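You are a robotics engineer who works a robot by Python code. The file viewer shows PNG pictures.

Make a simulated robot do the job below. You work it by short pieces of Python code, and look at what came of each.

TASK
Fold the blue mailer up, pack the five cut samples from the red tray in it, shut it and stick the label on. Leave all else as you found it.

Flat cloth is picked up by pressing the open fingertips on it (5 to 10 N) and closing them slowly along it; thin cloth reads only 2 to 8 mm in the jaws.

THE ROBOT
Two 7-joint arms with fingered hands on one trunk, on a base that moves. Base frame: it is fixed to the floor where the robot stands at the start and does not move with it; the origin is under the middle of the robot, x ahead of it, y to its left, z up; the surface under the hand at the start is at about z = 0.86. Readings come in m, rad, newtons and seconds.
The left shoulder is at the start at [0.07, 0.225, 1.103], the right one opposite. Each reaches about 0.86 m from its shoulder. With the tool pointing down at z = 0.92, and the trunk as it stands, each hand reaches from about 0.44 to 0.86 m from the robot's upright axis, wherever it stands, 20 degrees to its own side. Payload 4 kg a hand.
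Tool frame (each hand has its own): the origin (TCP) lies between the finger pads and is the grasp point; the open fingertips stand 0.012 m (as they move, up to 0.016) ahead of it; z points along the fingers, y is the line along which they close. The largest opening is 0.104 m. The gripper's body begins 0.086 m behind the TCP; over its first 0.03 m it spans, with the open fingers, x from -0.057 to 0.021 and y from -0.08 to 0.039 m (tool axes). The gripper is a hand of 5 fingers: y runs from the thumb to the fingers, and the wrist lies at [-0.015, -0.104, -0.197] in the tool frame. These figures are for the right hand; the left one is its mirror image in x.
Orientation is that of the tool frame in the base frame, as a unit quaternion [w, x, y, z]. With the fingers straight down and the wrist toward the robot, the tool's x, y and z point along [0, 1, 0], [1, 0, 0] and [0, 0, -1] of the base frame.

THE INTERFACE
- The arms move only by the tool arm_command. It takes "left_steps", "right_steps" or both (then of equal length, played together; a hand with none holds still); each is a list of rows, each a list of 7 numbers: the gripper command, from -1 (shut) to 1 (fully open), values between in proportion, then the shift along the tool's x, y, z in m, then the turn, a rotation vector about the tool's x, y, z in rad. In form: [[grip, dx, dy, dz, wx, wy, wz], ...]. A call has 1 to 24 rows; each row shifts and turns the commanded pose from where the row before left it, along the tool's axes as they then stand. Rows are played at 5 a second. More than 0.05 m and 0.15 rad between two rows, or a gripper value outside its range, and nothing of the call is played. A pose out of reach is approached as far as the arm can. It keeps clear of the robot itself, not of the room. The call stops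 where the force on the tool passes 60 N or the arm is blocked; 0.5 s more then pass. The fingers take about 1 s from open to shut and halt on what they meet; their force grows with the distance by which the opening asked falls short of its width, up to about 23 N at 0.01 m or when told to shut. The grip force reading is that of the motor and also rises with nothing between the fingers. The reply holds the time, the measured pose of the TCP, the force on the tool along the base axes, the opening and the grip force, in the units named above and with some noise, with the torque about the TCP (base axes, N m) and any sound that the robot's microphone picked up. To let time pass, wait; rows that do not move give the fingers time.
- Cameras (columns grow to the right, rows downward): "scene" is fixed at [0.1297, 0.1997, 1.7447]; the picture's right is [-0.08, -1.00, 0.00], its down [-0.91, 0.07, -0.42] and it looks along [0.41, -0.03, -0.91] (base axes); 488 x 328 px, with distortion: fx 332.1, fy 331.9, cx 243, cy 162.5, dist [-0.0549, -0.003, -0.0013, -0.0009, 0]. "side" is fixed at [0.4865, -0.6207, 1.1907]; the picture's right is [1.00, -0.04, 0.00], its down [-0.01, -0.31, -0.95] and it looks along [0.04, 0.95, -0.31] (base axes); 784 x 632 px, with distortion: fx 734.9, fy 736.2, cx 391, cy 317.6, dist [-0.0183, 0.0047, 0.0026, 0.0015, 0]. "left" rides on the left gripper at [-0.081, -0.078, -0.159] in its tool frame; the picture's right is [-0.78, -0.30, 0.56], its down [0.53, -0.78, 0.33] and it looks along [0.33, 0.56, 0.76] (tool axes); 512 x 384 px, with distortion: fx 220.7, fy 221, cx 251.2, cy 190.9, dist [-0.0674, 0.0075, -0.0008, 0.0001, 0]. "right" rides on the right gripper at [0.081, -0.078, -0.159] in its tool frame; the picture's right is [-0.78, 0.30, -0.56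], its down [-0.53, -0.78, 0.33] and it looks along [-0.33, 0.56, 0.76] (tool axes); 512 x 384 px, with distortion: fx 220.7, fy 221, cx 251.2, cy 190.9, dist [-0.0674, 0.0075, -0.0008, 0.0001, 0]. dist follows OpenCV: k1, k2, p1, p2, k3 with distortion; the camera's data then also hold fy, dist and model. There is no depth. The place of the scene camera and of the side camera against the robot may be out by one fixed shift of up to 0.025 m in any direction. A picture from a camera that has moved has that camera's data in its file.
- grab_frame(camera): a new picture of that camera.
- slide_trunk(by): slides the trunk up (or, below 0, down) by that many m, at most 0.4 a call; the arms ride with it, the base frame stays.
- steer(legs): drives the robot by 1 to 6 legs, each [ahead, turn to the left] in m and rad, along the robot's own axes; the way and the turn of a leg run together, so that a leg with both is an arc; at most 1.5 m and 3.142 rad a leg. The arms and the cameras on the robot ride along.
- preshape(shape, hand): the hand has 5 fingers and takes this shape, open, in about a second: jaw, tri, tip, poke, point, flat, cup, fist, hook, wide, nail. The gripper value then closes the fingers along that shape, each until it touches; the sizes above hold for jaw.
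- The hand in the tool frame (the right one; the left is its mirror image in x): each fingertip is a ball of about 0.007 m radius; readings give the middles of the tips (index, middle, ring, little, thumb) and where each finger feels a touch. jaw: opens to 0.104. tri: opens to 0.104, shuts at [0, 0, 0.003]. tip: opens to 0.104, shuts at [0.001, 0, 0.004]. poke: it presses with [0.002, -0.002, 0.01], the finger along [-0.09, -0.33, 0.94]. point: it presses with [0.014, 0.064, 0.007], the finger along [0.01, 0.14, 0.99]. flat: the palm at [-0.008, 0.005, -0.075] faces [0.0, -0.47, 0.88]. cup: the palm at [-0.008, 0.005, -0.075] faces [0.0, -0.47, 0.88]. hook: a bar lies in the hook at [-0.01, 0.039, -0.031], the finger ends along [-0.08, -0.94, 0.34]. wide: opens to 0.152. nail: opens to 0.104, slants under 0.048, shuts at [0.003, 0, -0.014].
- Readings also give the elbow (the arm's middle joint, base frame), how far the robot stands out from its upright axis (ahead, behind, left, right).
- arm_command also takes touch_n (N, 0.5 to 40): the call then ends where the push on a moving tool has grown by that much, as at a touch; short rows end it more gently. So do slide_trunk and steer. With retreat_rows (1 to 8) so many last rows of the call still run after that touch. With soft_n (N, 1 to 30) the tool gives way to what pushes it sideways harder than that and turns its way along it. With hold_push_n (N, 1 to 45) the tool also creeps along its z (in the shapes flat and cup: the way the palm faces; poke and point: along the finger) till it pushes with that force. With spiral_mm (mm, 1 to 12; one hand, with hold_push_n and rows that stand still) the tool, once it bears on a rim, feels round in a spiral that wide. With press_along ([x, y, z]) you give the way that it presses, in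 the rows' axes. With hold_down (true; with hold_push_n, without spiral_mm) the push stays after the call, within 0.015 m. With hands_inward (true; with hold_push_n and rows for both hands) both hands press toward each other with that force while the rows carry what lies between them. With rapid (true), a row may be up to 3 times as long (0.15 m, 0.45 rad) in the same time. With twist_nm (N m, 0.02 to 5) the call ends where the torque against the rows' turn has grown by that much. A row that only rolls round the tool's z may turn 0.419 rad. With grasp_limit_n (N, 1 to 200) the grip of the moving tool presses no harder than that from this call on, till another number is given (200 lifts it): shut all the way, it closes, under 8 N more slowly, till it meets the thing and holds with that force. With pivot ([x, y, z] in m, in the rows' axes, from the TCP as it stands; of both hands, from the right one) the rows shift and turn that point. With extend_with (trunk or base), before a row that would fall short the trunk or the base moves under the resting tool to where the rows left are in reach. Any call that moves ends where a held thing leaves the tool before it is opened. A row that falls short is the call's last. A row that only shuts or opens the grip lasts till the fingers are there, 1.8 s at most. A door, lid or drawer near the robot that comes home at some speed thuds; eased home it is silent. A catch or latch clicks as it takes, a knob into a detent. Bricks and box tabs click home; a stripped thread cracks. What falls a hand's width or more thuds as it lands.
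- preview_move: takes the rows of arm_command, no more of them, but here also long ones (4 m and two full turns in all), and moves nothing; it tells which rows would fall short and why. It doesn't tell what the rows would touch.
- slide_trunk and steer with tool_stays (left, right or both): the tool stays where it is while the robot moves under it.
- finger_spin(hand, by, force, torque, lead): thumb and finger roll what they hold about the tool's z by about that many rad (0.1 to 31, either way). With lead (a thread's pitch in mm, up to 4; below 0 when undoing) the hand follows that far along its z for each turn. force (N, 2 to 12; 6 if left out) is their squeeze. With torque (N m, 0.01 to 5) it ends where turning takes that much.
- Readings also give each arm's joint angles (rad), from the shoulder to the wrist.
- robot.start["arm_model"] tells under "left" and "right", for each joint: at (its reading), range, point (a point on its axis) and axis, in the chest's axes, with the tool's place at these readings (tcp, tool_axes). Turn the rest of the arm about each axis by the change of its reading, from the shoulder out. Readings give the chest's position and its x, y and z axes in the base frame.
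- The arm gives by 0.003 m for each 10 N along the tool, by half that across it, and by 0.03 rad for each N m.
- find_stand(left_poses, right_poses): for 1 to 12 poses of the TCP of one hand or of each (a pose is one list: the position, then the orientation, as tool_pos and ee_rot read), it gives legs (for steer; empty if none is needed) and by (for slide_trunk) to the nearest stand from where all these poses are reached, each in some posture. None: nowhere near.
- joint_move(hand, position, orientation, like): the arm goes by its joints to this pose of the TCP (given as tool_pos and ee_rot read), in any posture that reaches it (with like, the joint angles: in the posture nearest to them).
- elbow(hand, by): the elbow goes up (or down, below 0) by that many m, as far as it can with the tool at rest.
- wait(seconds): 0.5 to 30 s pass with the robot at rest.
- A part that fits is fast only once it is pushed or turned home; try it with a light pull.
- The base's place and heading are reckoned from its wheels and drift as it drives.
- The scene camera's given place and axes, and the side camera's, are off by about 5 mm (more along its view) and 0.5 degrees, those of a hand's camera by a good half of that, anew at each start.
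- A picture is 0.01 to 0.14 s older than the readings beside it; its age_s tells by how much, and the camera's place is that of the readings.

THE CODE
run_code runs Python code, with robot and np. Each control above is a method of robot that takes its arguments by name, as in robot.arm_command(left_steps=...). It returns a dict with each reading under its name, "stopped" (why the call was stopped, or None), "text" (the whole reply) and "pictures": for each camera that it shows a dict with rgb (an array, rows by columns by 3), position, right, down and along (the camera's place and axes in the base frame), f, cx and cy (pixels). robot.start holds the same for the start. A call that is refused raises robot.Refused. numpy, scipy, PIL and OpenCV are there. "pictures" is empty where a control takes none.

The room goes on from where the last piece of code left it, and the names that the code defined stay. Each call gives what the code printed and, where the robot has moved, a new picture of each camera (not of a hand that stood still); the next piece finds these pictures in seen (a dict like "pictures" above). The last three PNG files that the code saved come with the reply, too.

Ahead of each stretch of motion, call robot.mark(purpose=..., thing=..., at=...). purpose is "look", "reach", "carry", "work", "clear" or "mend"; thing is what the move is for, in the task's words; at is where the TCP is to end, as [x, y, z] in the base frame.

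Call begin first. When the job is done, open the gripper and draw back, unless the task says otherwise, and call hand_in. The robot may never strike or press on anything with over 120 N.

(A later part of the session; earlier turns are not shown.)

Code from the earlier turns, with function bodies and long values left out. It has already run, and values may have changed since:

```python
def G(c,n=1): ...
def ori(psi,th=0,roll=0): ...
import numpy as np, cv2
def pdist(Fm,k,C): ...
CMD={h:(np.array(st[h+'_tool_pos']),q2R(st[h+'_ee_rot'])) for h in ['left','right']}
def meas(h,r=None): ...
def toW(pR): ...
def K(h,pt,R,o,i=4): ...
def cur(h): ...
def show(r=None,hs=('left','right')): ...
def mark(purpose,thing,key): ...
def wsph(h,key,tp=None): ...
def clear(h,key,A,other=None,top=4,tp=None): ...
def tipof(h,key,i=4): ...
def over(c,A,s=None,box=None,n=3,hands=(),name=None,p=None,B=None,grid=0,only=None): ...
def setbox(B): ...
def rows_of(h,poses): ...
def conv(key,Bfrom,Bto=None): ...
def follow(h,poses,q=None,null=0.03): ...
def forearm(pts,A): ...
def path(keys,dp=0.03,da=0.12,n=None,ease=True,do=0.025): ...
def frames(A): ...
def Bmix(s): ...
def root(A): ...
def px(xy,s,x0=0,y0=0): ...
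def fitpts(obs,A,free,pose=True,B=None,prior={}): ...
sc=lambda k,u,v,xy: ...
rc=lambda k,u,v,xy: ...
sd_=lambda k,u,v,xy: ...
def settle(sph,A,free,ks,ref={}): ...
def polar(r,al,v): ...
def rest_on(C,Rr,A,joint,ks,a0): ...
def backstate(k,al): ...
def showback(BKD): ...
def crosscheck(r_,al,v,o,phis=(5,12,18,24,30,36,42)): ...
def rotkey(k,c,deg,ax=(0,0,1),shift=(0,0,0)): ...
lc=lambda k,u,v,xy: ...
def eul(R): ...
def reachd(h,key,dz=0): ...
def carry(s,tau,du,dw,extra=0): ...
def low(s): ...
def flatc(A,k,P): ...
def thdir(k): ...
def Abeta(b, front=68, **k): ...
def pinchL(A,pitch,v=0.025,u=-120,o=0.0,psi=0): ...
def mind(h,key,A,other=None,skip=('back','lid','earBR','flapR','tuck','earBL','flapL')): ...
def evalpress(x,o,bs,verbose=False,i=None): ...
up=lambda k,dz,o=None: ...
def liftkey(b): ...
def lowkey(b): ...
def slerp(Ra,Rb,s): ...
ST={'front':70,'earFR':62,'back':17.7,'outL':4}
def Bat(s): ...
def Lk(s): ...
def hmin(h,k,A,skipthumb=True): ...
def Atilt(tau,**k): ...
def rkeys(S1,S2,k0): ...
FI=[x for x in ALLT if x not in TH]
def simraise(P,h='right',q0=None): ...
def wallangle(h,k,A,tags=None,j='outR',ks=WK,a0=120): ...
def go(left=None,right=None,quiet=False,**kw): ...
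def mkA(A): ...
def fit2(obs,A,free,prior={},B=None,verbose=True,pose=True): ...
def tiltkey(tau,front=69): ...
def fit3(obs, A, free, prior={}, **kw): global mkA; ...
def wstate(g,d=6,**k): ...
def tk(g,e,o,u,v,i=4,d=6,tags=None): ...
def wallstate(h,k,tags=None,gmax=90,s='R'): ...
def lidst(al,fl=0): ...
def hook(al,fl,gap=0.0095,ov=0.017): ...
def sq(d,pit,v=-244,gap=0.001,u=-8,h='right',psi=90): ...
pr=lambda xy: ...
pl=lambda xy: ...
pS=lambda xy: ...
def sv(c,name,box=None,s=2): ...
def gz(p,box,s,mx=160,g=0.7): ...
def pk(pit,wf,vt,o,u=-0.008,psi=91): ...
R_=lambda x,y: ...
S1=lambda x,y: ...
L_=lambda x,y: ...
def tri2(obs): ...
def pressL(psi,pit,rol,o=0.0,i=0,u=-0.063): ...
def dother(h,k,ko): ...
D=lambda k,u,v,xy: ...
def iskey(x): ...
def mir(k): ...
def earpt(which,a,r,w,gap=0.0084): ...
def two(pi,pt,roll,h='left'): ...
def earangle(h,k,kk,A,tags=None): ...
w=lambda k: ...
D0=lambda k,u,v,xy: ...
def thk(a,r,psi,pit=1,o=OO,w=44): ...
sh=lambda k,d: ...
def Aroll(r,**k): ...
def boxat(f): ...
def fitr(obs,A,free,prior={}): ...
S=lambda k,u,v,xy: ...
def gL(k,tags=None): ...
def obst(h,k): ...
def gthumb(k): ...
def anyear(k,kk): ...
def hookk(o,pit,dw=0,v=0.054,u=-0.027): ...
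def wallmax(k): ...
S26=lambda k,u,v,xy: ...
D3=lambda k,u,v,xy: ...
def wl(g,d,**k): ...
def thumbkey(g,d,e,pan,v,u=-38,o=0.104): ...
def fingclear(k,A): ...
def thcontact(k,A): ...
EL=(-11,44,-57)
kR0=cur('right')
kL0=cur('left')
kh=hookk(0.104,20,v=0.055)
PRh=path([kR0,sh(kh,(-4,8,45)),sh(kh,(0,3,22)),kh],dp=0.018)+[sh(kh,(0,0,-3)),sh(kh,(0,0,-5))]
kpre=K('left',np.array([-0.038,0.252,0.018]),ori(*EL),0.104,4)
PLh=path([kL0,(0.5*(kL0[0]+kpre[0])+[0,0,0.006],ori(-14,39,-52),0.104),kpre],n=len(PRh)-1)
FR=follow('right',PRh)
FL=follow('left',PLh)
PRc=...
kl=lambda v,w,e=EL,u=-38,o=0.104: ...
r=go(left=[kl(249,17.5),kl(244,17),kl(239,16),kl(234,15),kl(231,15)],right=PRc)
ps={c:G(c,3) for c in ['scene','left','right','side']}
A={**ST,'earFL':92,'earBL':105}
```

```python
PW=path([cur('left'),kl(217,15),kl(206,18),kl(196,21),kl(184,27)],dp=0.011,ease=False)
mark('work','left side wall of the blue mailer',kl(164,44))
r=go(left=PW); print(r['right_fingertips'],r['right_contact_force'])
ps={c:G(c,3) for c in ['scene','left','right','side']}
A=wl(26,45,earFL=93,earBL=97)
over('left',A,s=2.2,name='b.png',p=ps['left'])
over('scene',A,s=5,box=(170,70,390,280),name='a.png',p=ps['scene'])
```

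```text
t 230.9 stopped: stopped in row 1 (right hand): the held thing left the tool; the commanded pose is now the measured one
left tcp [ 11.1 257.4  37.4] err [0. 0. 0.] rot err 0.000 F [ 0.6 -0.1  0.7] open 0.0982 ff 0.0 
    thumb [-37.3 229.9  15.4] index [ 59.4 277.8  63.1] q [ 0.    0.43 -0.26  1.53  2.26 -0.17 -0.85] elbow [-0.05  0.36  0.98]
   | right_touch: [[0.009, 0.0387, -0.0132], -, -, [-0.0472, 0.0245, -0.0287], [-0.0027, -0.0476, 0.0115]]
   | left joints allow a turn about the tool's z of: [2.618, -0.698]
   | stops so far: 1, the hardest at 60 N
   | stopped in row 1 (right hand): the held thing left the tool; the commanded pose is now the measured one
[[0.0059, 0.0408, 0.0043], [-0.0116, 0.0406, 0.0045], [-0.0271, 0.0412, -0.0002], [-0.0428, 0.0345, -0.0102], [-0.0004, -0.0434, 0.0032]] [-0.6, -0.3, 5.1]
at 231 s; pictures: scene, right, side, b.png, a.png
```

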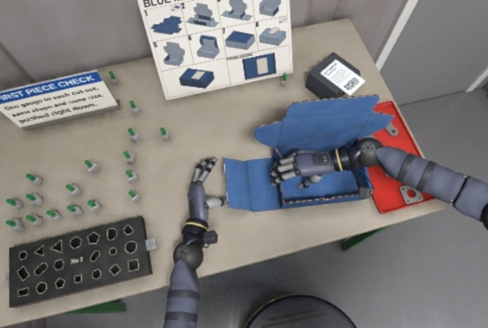

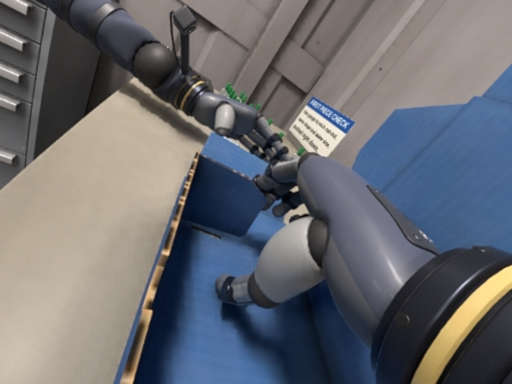

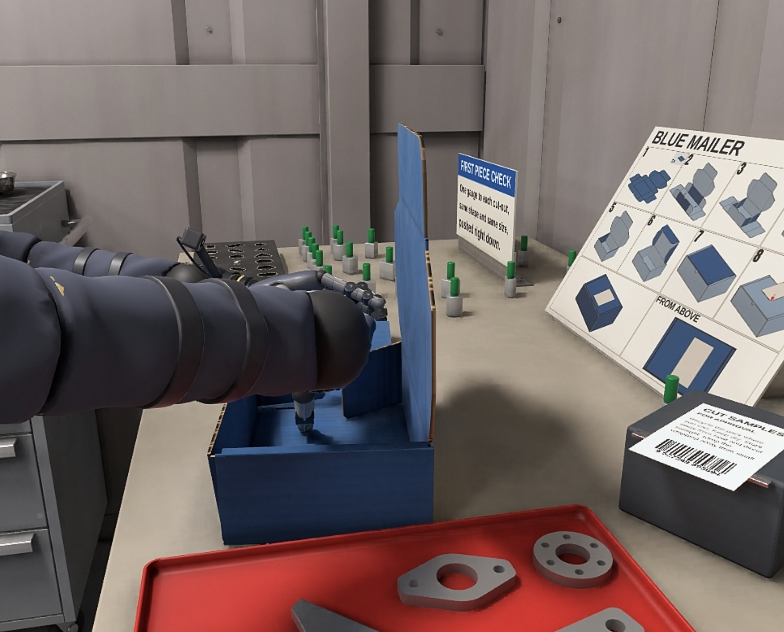

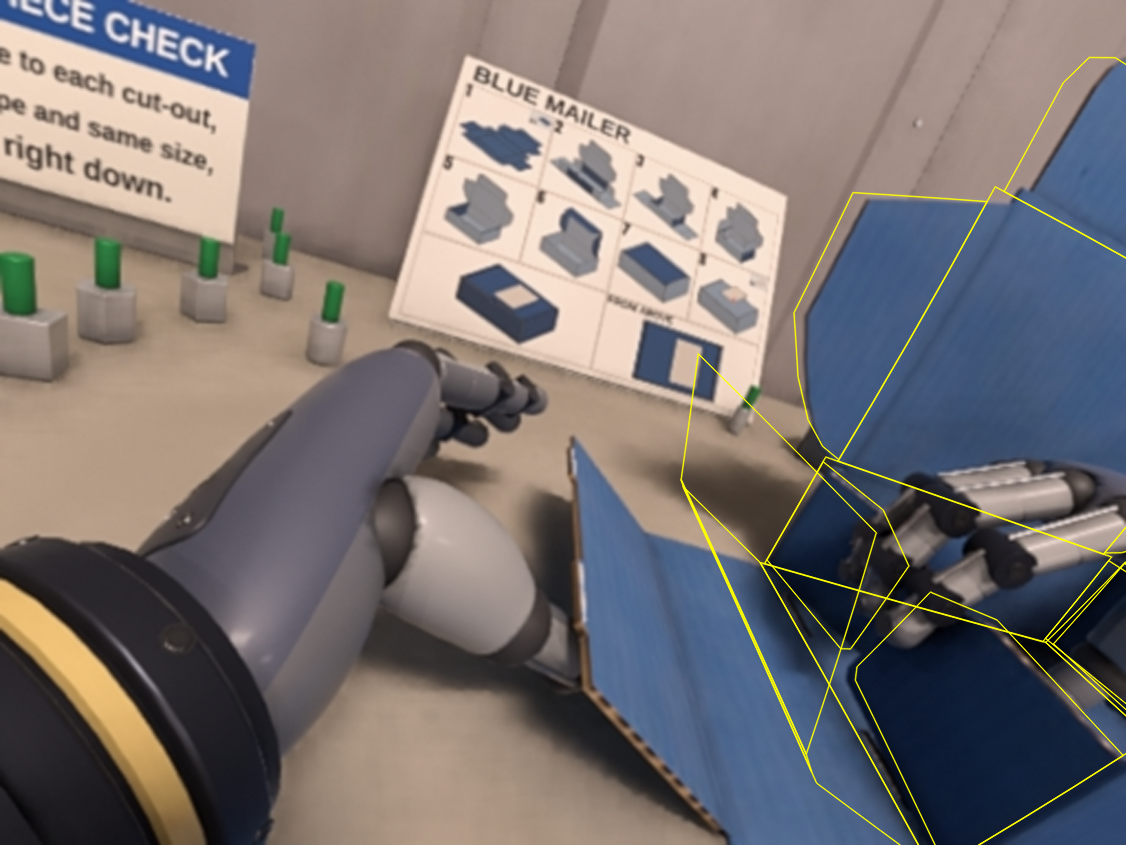

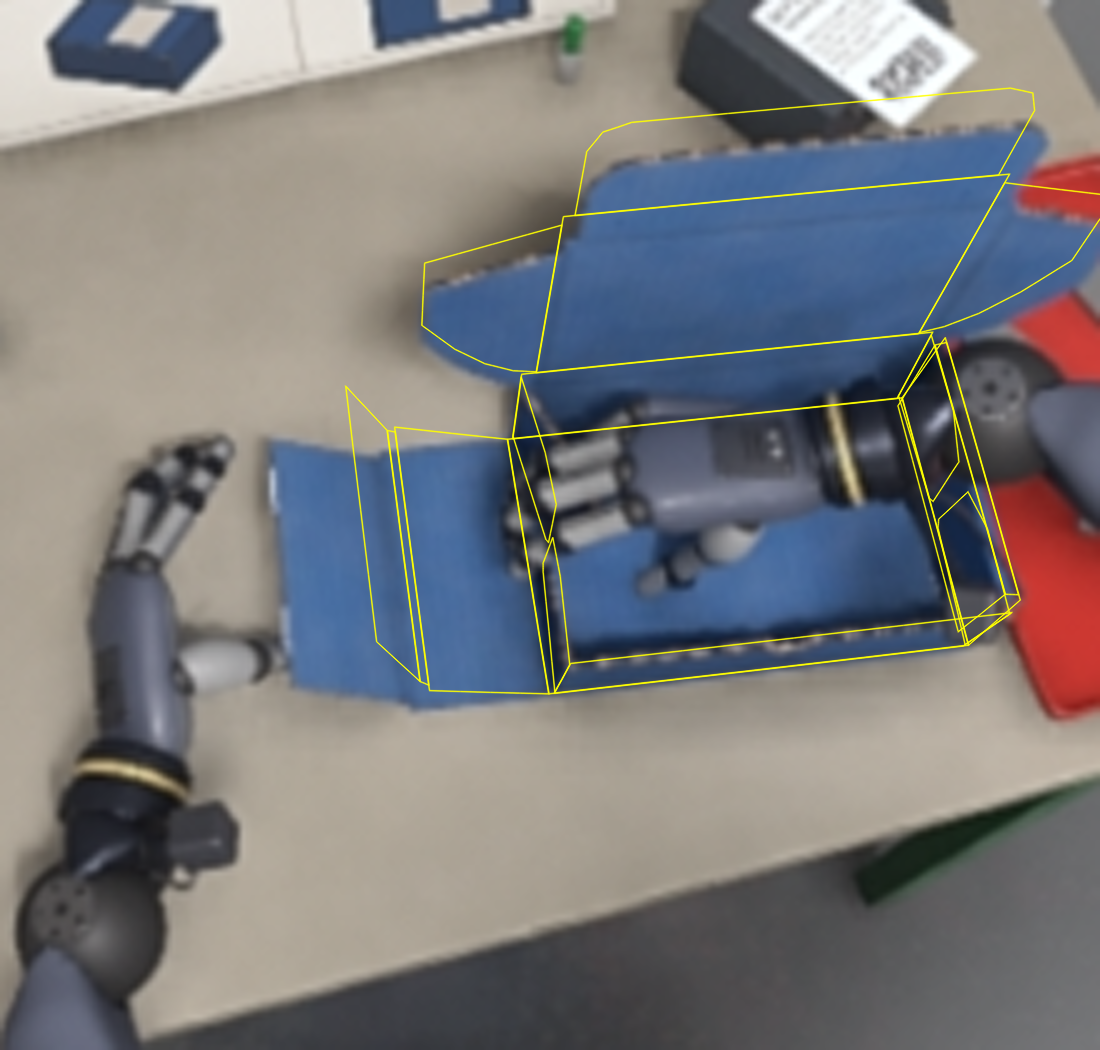

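```python
pm,Rm=meas('right'); print('right meas-cmd',np.round((pm-CMD['right'][0])*1e3,1))
PW=path([cur('left'),kl(217,15),kl(206,18),kl(196,21),kl(184,27)],dp=0.011,ease=False)
r=go(left=PW); print(r['right_fingertips'],r['right_contact_force'])
ps={c:G(c,3) for c in ['scene','left','right','side']}
A=wl(26,45,earFL=93,earBL=110,back=90)
over('left',A,s=2.2,name='b.png',p=ps['left'])
over('scene',A,s=5,box=(170,70,390,280),name='a.png',p=ps['scene'])
```

```text
right meas-cmd [0.9 0.3 8. ]
t 232.6 stopped: None
left tcp [  9.  213.7  50.6] err [-0.1  2.6  0.5] rot err 0.009 F [-0.6  3.4 -1.3] open 0.1036 ff 0.1 
    thumb [-41.2 187.2  26.4] index [ 57.4 232.7  77. ] q [ 0.02  0.44 -0.38  1.61  2.21 -0.04 -0.81] elbow [-0.05  0.36  0.98]
   | left_touch: [-, -, -, -, [-0.0027, -0.0668, 0.0062]]
   | right_touch: [-, -, -, [-0.0451, 0.0373, -0.024], [-0.0028, -0.0437, 0.0116]]
   | left joints allow a turn about the tool's z of: [2.793, -0.524]
   | stops so far: 1, the hardest at 60 N
[[0.0059, 0.0408, 0.0043], [-0.0116, 0.0406, 0.0045], [-0.0271, 0.0412, -0.0002], [-0.0428, 0.0446, -0.0139], [-0.0002, -0.0413, 0.0026]] [0.7, 0.1, 4.5]
at 233 s; pictures: scene, left, side, b.png, a.png
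```

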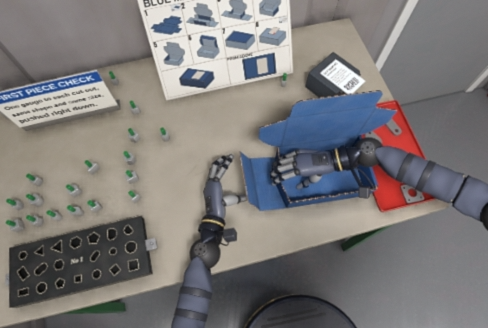

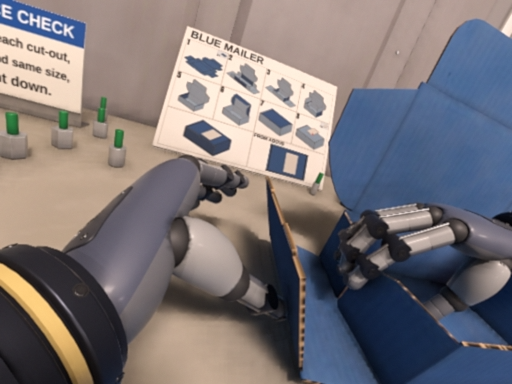

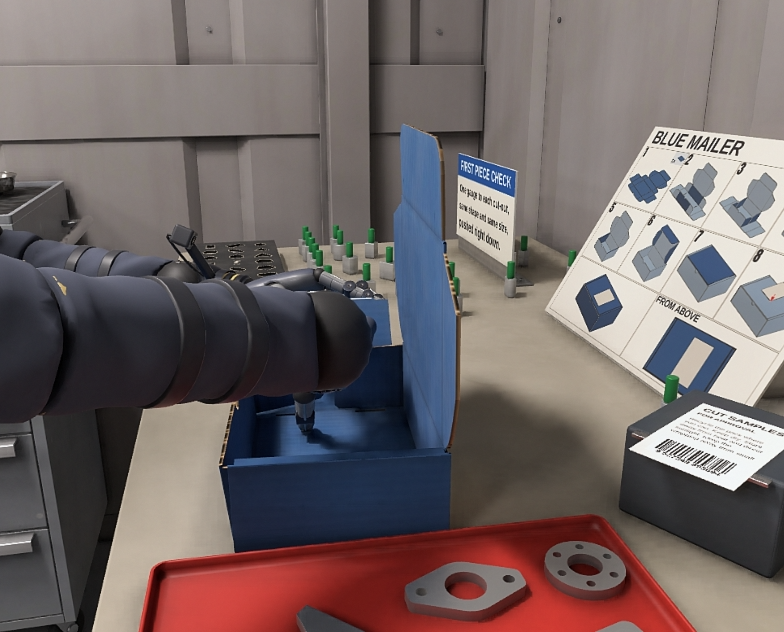

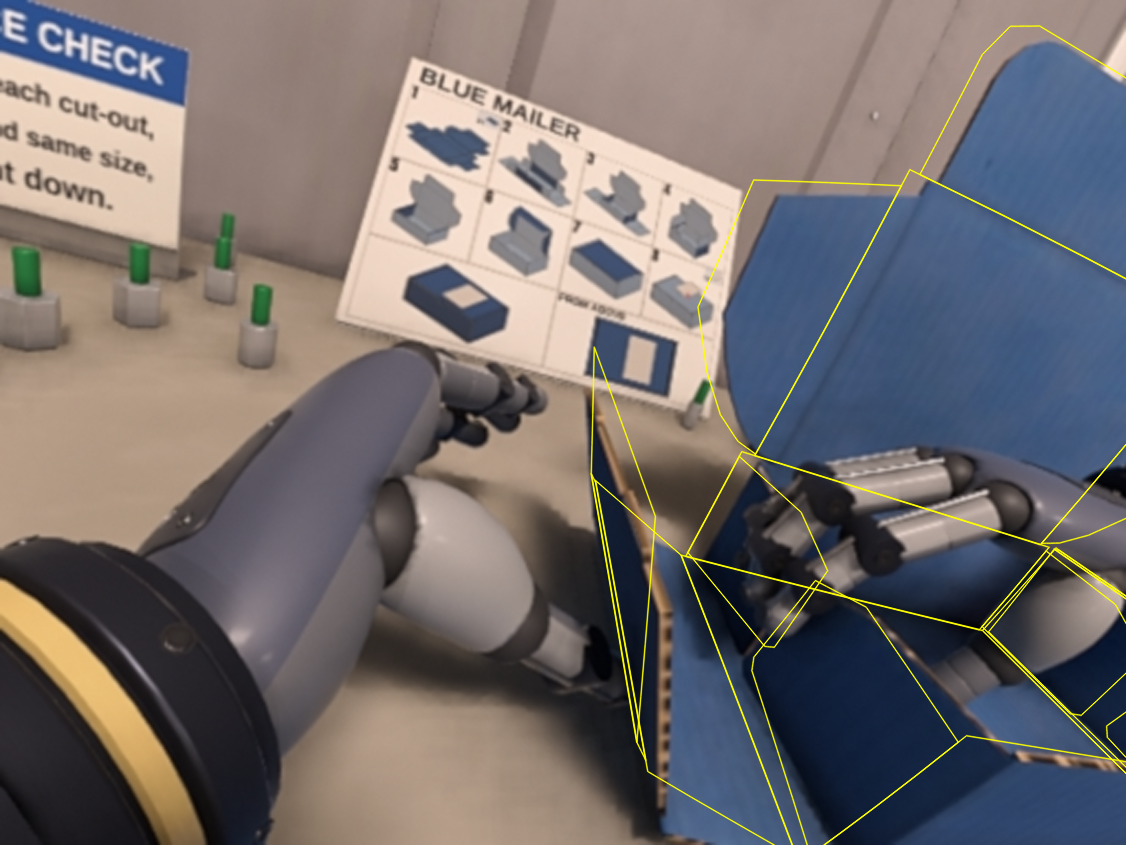

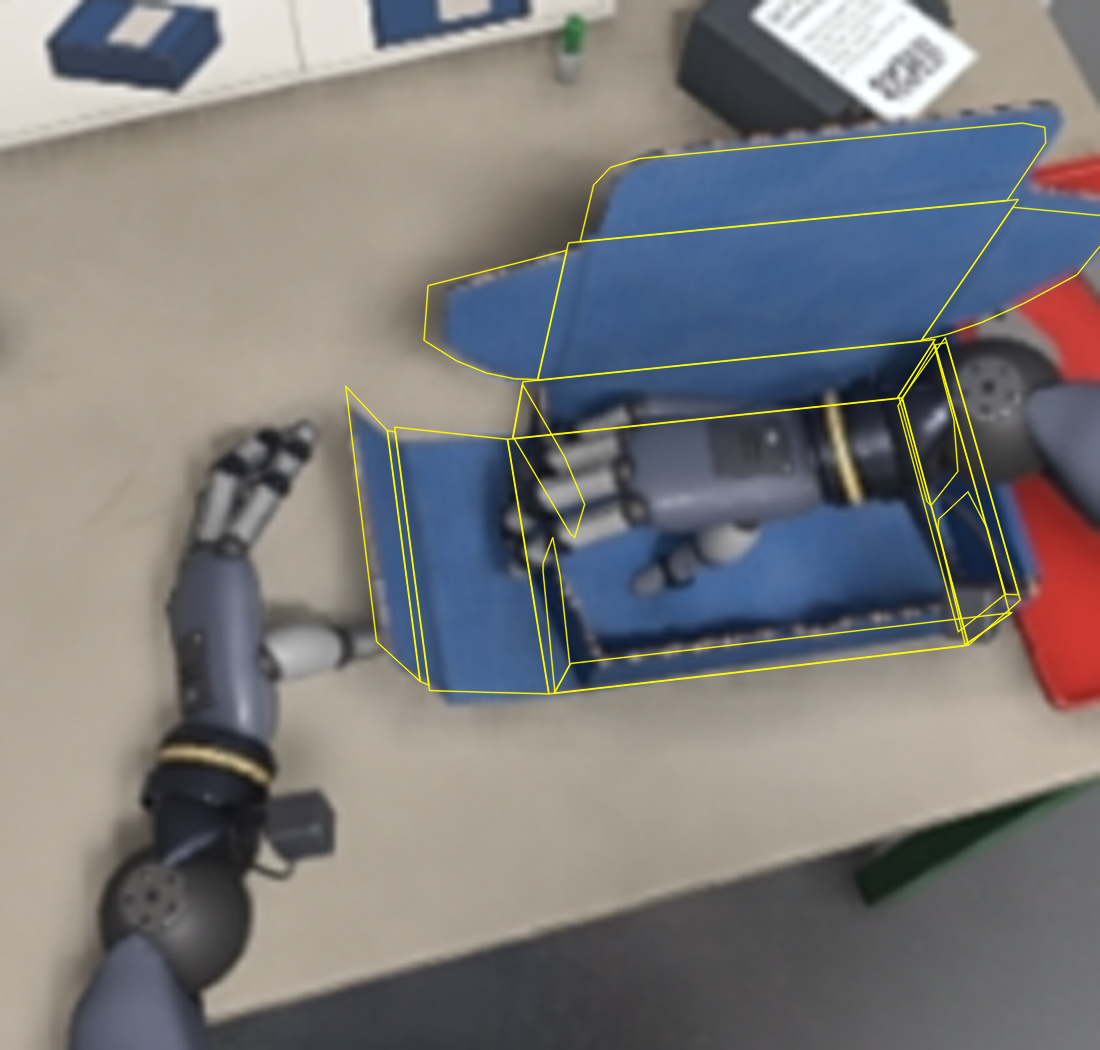

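```python
ps={c:G(c,5) for c in ['scene','left','right','side']}
sv('left','a.png',(230,150,512,384),4); sv('scene','b.png',(215,135,335,225),9); sv('side','c.png',(200,270,480,570),4); show()
```

```text
t 232.6 stopped: None
left tcp [  9.  213.7  50.6] err [-0.1  2.6  0.5] rot err 0.009 F [-0.6  3.4 -1.3] open 0.1036 ff 0.1 
    thumb [-41.2 187.2  26.4] index [ 57.4 232.7  77. ] q [ 0.02  0.44 -0.38  1.61  2.21 -0.04 -0.81] elbow [-0.05  0.36  0.98]
right tcp [-20.4  91.1  34.2] err [1.1 1.7 5.7] rot err 0.025 F [0.7 0.1 4.5] open 0.0658 ff 0.0 
    thumb [-25.3  56.8  11.6] index [-21.7 128.9  51.3] q [ 0.92  0.49 -1.34  1.24  2.32 -0.7  -1.39] elbow [ 0.24 -0.34  1.11]
   | left_touch: [-, -, -, -, [-0.0027, -0.0668, 0.0062]]
   | right_touch: [-, -, -, [-0.0451, 0.0373, -0.024], [-0.0028, -0.0437, 0.0116]]
   | left joints allow a turn about the tool's z of: [2.793, -0.524]
   | stops so far: 1, the hardest at 60 N
at 233 s; pictures: a.png, b.png, c.png
```

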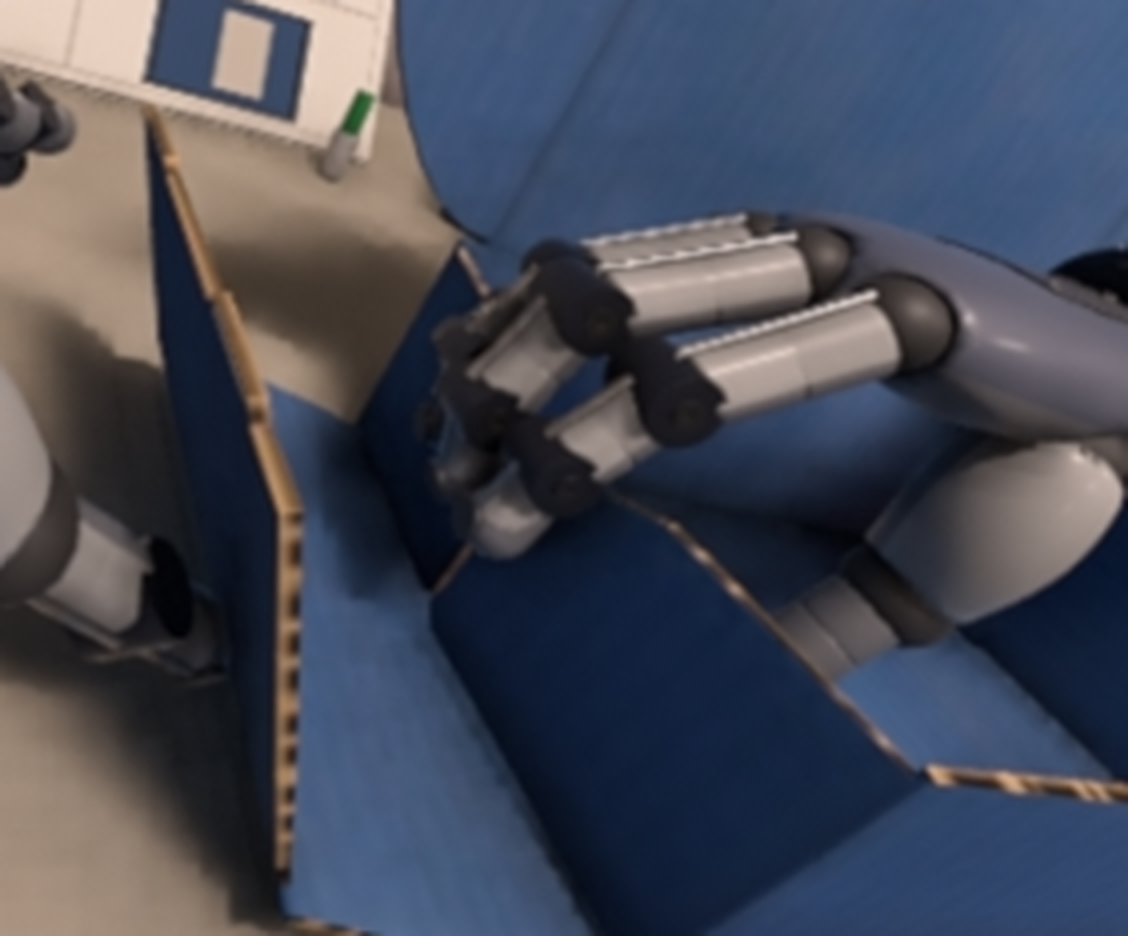

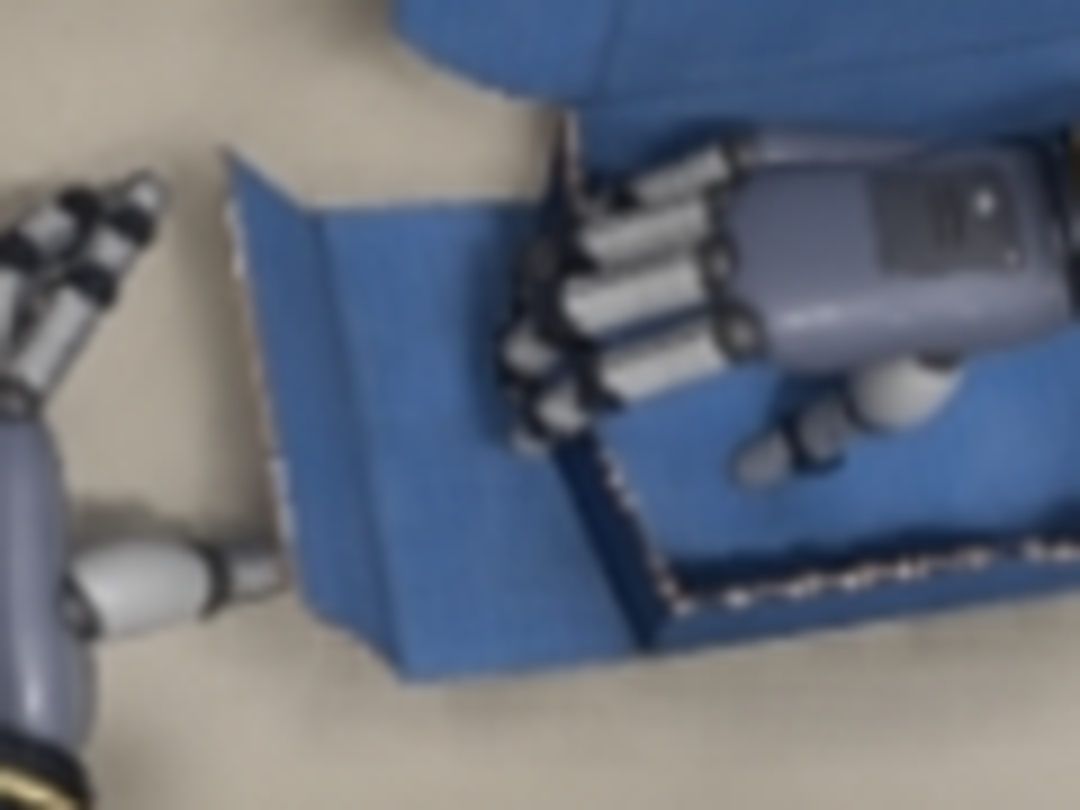

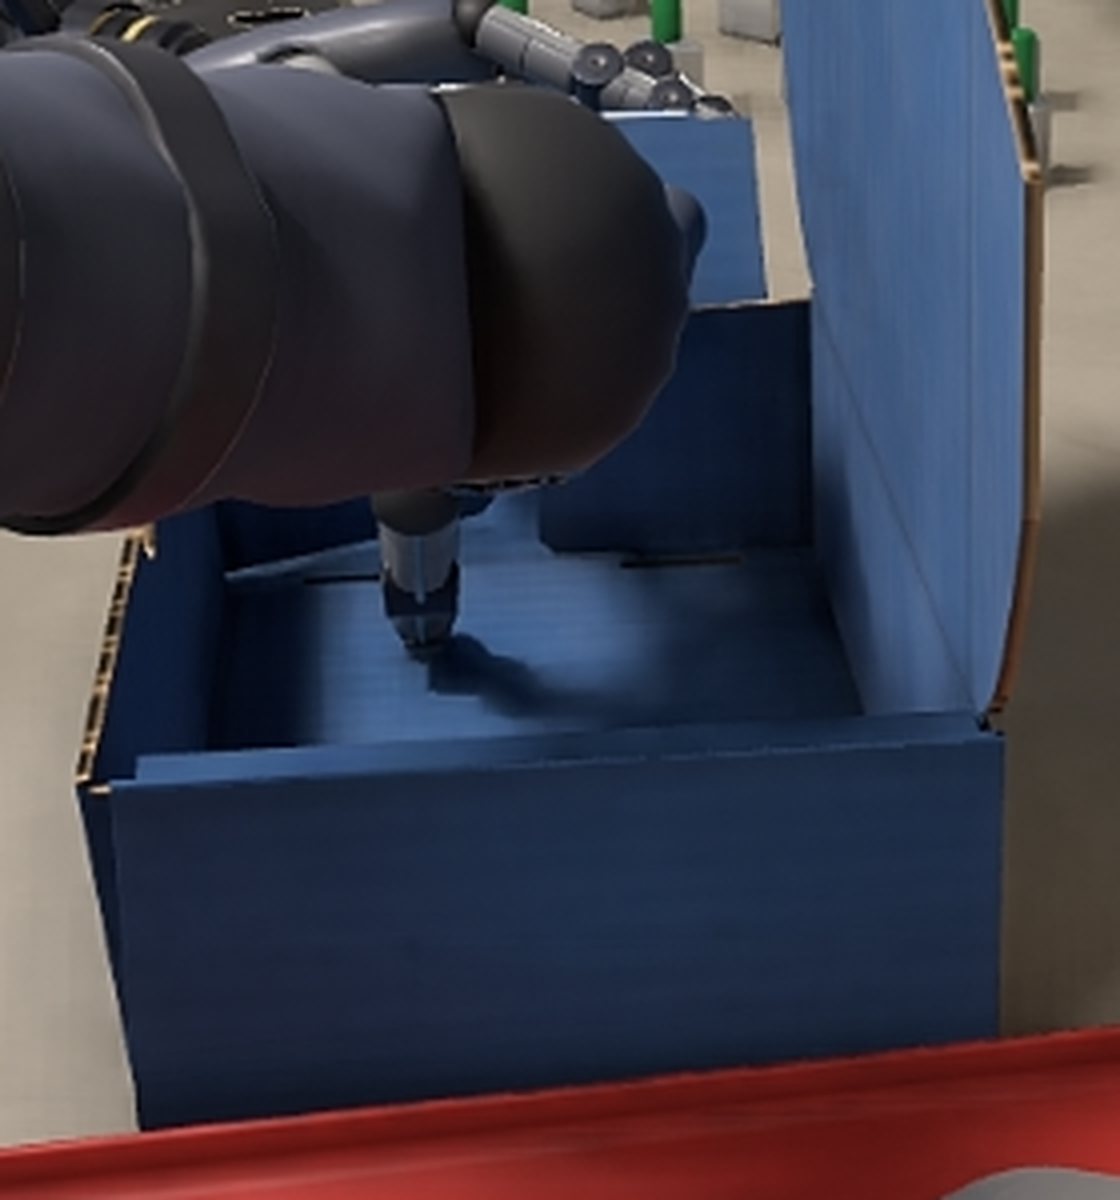

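```python
Z=lambda c,s,x0,y0:(lambda k,u,v,xy:(ps[c],k,u,v,px(xy,s,x0,y0)))
La=Z('left',4,230,150); Sb=Z('scene',9,215,135); Dc=Z('side',4,200,270)
obs=[La('inL',70,268.5,(150,110)),La('inL',-70,268.5,(290,514)),La('inL',-73,199,(283,870)),La('outL',-77,192,(285,915)),La('earBL',147,115,(462,245)),La('earFL',-147,115,(920,772)),La('earFL',-145,162,(672,523)),La('base',77,118,(357,425)),
 Sb('inL',70,268.5,(226,148)),Sb('inL',-70,268.5,(302,600)),Sb('outL',-77,192,(402,682)),Sb('base',-77,118,(645,652)),
 Dc('front',-150,-115,(83,785)),Dc('outR',-77,-192,(113,793)),Dc('outR',77,-192,(1001,738)),Dc('base',40,111.5,(680,561)),Dc('inL',70,268.5,(751,119)),Dc('earBL',84,187,(541,540)),Dc('flapR',271,-171,(1032,175))]
A2,B2=fitr(obs,wl(8,62,earFL=80,earBL=90),['outL','topL','inL','earFL','earBL','front','back','lid'],prior={'topL':(31,6),'inL':(31,6)})
setbox(B2); show()
over('left',A2,s=2.2,name='b.png',p=ps['left'])
```

```text
{'outL': 11.8, 'topL': 32.3, 'inL': 25.4, 'earFL': 76.4, 'earBL': 79.0, 'front': 85.5, 'back': 93.4, 'lid': -1.7} o [ 0.4505 -0.0372  0.8603] yaw 4.55 res [-0.9 -1.3  0.4  0.2 -4.9 -1.4  0.4 -0.6 -0.6  0.7 -0.1  0.3 -0.  -1.  -2.8 -1.4  0.2  1.1  0.6  1.1  0.4  0.5 -0.6  1.2  0.1  0.9  0.1  1.  -0.3  1.2 -1.4  2.4 -2.5
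  2.2 -0.5 -0.2  0.1  2.6  0.2 -0.9]
t 232.6 stopped: None
left tcp [ 16.1 226.4  50.6] err [0.  2.6 0.5] rot err 0.009 F [-0.4  3.4 -1.3] open 0.1036 ff 0.1 
    thumb [-35.4 202.4  26.4] index [ 65.4 243.   77. ] q [ 0.02  0.44 -0.38  1.61  2.21 -0.04 -0.81] elbow [-0.05  0.36  0.98]
right tcp [-19.3 105.4  34.2] err [1.2 1.6 5.7] rot err 0.025 F [0.7 0.  4.5] open 0.0658 ff 0.0 
    thumb [-25.9  71.4  11.6] index [-18.8 143.2  51.3] q [ 0.92  0.49 -1.34  1.24  2.32 -0.7  -1.39] elbow [ 0.24 -0.34  1.11]
   | left_touch: [-, -, -, -, [-0.0027, -0.0668, 0.0062]]
   | right_touch: [-, -, -, [-0.0451, 0.0373, -0.024], [-0.0028, -0.0437, 0.0116]]
   | left joints allow a turn about the tool's z of: [2.793, -0.524]
   | stops so far: 1, the hardest at 60 N
at 233 s; pictures: b.png
```

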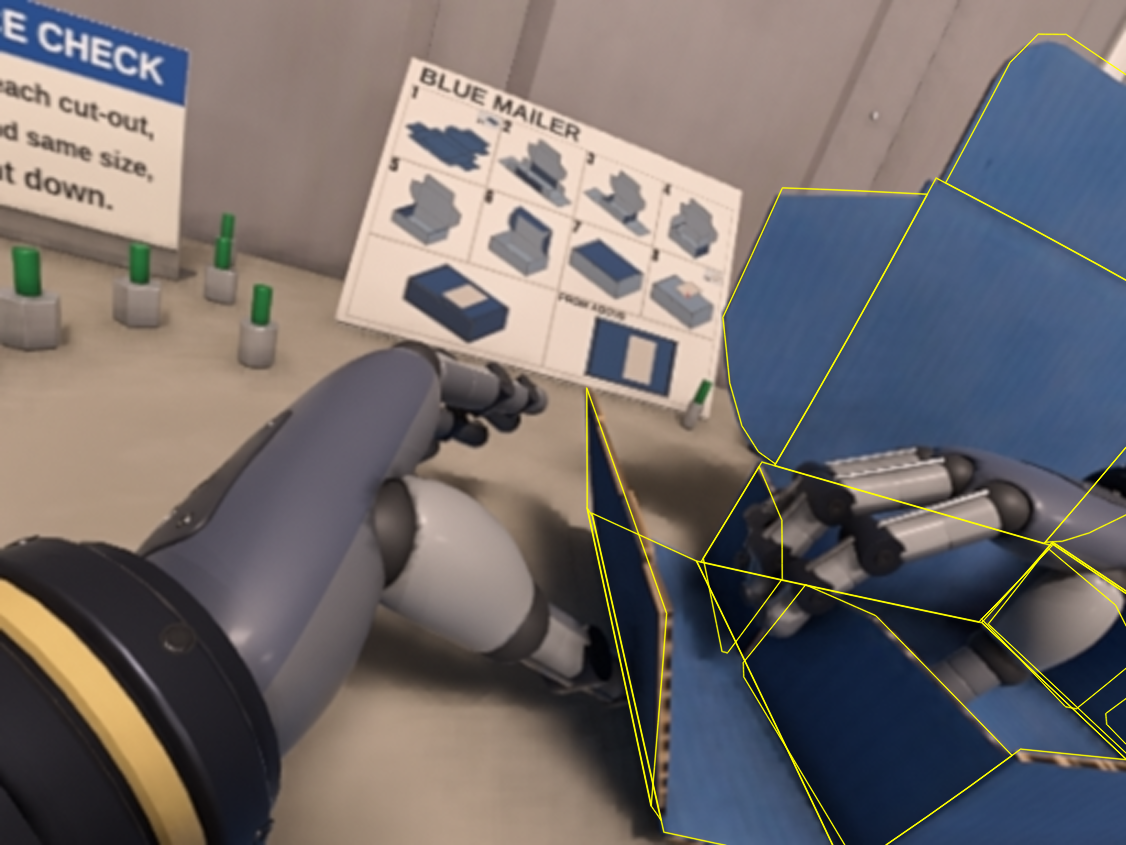

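```python
pm,Rm=meas('right'); CMD['right']=(pm-np.array([0,0,0.002]),Rm)
k0=cur('right'); tp=tipof('right',k0); e=eul(k0[1]); print(np.round(tp*1e3,1),e)
k1=K('right',tp+[0,0,-0.004],ori(e[0],e[1]+1,e[2]-2),0.068,4)
k2=K('right',tp+[0,0,-0.004],ori(e[0],e[1]+3,e[2]-4),0.062,4)
k3=K('right',tp+[0,0,-0.004],ori(e[0],e[1]+5,e[2]-5),0.056,4)
A=wl(12,58,earFL=85,earBL=95); print([np.round(tipof('right',k3,i)*1e3) for i in range(4)],earangle('right',k3,'earFL',ST,FI),earangle('right',k3,'earBL',ST,FI))
C,Rr,T=wsph('right',k3); print('right wall %.0f'%((pdist(frames(ST),'topR',C)[0]-Rr).min()*1e3), wallmax(k3), forearm(follow('right',[k3]*2)[-1][2],A))
mark('mend','left ears of the blue mailer',k3)
r=go(right=[k1,k2,k3,k3,k3,k3,k3]); print(r['right_fingertips'])
```

```text
[-26.   71.5  10. ] [83.2 29.7  6.8]
[array([-24., 130.,  45.]), array([ -7., 128.,  44.]), array([  9., 125.,  48.]), array([ 24., 113.,  60.])] (np.float64(91.0), np.str_('index2')) (np.float64(101.0), np.str_('little3'))
right wall 8 (60, np.str_('index3')) (np.float64(0.012743629461490033), 'topR')
t 234.0 stopped: stopped in row 5 (right hand): the held thing left the tool; the commanded pose is now the measured one
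right tcp [-20.9  98.4  32. ] err [0. 0. 0.] rot err 0.000 F [0.5 2.  4.4] open 0.0531 ff 0.0 
    thumb [-25.   75.3  12. ] index [-22.4 130.5  49. ] q [ 0.81  0.51 -1.24  1.26  2.35 -0.7  -1.56] elbow [ 0.22 -0.34  1.08]
   | left_mean force: [-1.92, 1.69, -1.64]
   | left_touch: [-, -, -, -, [-0.0068, -0.0643, 0.0086]]
   | right_mean force: [1.37, 0.76, 4.91]
   | right_touch: [-, -, -, [-0.0467, 0.0323, -0.0237], [0.0058, -0.0343, 0.0118]]
   | right joints allow a turn about the tool's z of: [1.222, -2.094]
   | stops so far: 1, the hardest at 60 N
   | stopped in row 5 (right hand): the held thing left the tool; the commanded pose is now the measured one
[[0.0057, 0.0356, 0.0041], [-0.0104, 0.035, 0.0032], [-0.0271, 0.0357, -0.0004], [-0.0434, 0.0361, -0.0129], [0.0008, -0.0307, 0.0032]]
at 234 s; pictures: scene, right, left, side
```

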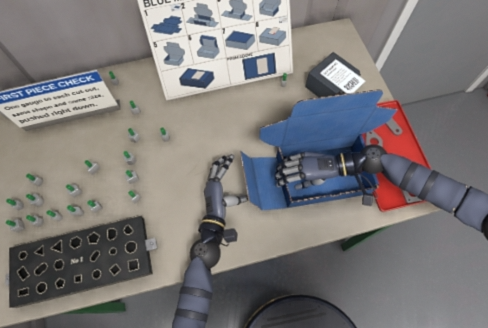

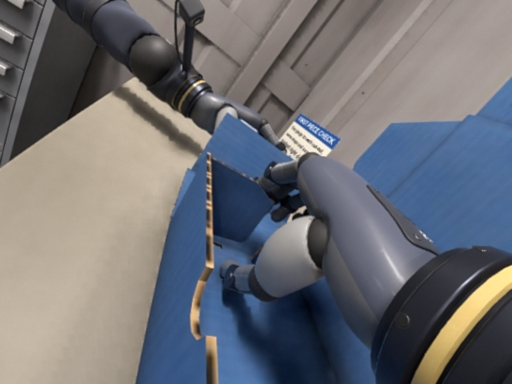

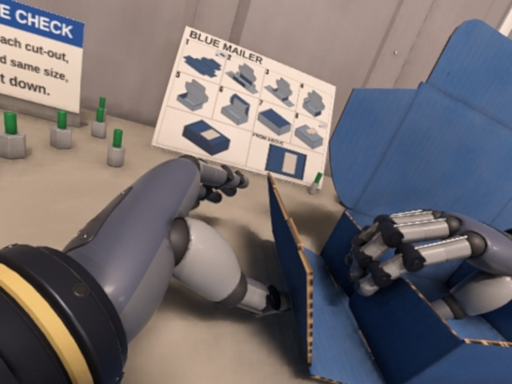

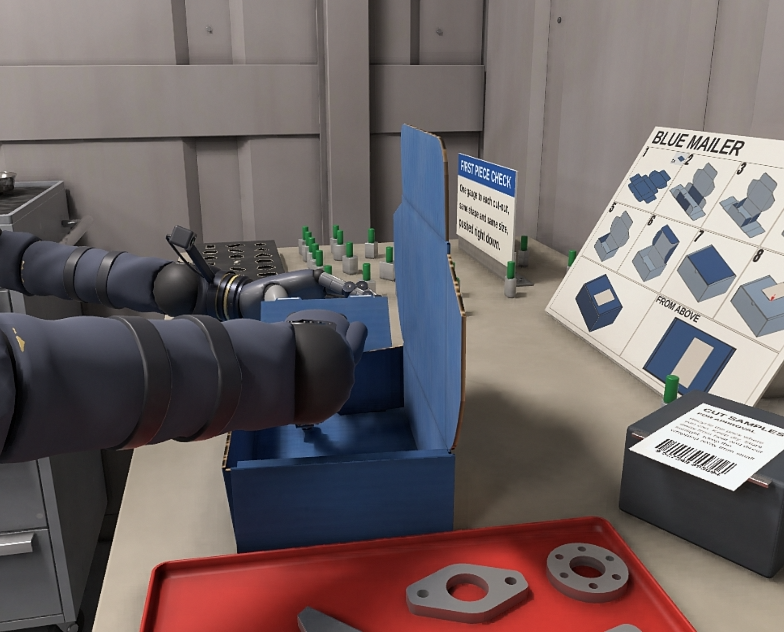

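```python
kR0=cur('right'); kL0=cur('left'); print(np.round(tipof('left',kL0)*1e3,1),eul(kL0[1]))
PW=[kL0]+path([kL0,sh(kL0,(0,-5,12)),sh(kL0,(0,-15,16)),sh(kL0,(0,-27,17))],dp=0.008,ease=False)
mark('work','left side wall of the blue mailer',PW[-1])
r=go(left=PW,right=[up(kR0,-0.0045)]); print(r['right_fingertips'])
ps={c:G(c,3) for c in ['scene','left','right','side']}
A=wl(40,45,earFL=90,earBL=100,back=90)
over('left',A,s=2.2,name='b.png',p=ps['left'])
over('scene',A,s=5,box=(170,70,390,280),name='a.png',p=ps['scene'])
```

```text
[-32.3 199.1  27. ] [-13.8  44.  -57. ]
t 235.8 stopped: None
left tcp [ 13.4 201.1  70.7] err [-2.7  4.3  3.6] rot err 0.016 F [-1.9  8.4  4.9] open 0.0918 ff 0.0 
    thumb [-30.6 177.7  52.2] index [ 62.8 217.4  97.2] q [ 0.09  0.51 -0.52  1.68  2.25  0.11 -0.76] elbow [-0.03  0.38  0.99]
right tcp [-20.3 100.1  35. ] err [0.5 1.7 7.5] rot err 0.005 F [-0.5 -0.2 14. ] open 0.061 ff 0.0 
    thumb [-24.4  71.2  11.7] index [-21.8 132.2  51.8] q [ 0.82  0.51 -1.24  1.26  2.35 -0.7  -1.55] elbow [ 0.22 -0.35  1.09]
   | left_touch: [-, -, -, -, [-0.0073, -0.058, 0.0091]]
   | right_touch: [-, -, -, -, [0.0031, -0.04, 0.0113]]
   | left joints allow a turn about the tool's z of: [2.967, -0.524]
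   | right joints allow a turn about the tool's z of: [1.222, -1.92]
   | stops so far: 1, the hardest at 60 N
[[0.0057, 0.0356, 0.0041], [-0.0104, 0.035, 0.0032], [-0.0271, 0.0357, -0.0004], [-0.0432, 0.0373, -0.0118], [-0.0001, -0.0372, 0.0028]]
at 237 s; pictures: scene, right, left, side, b.png, a.png
```

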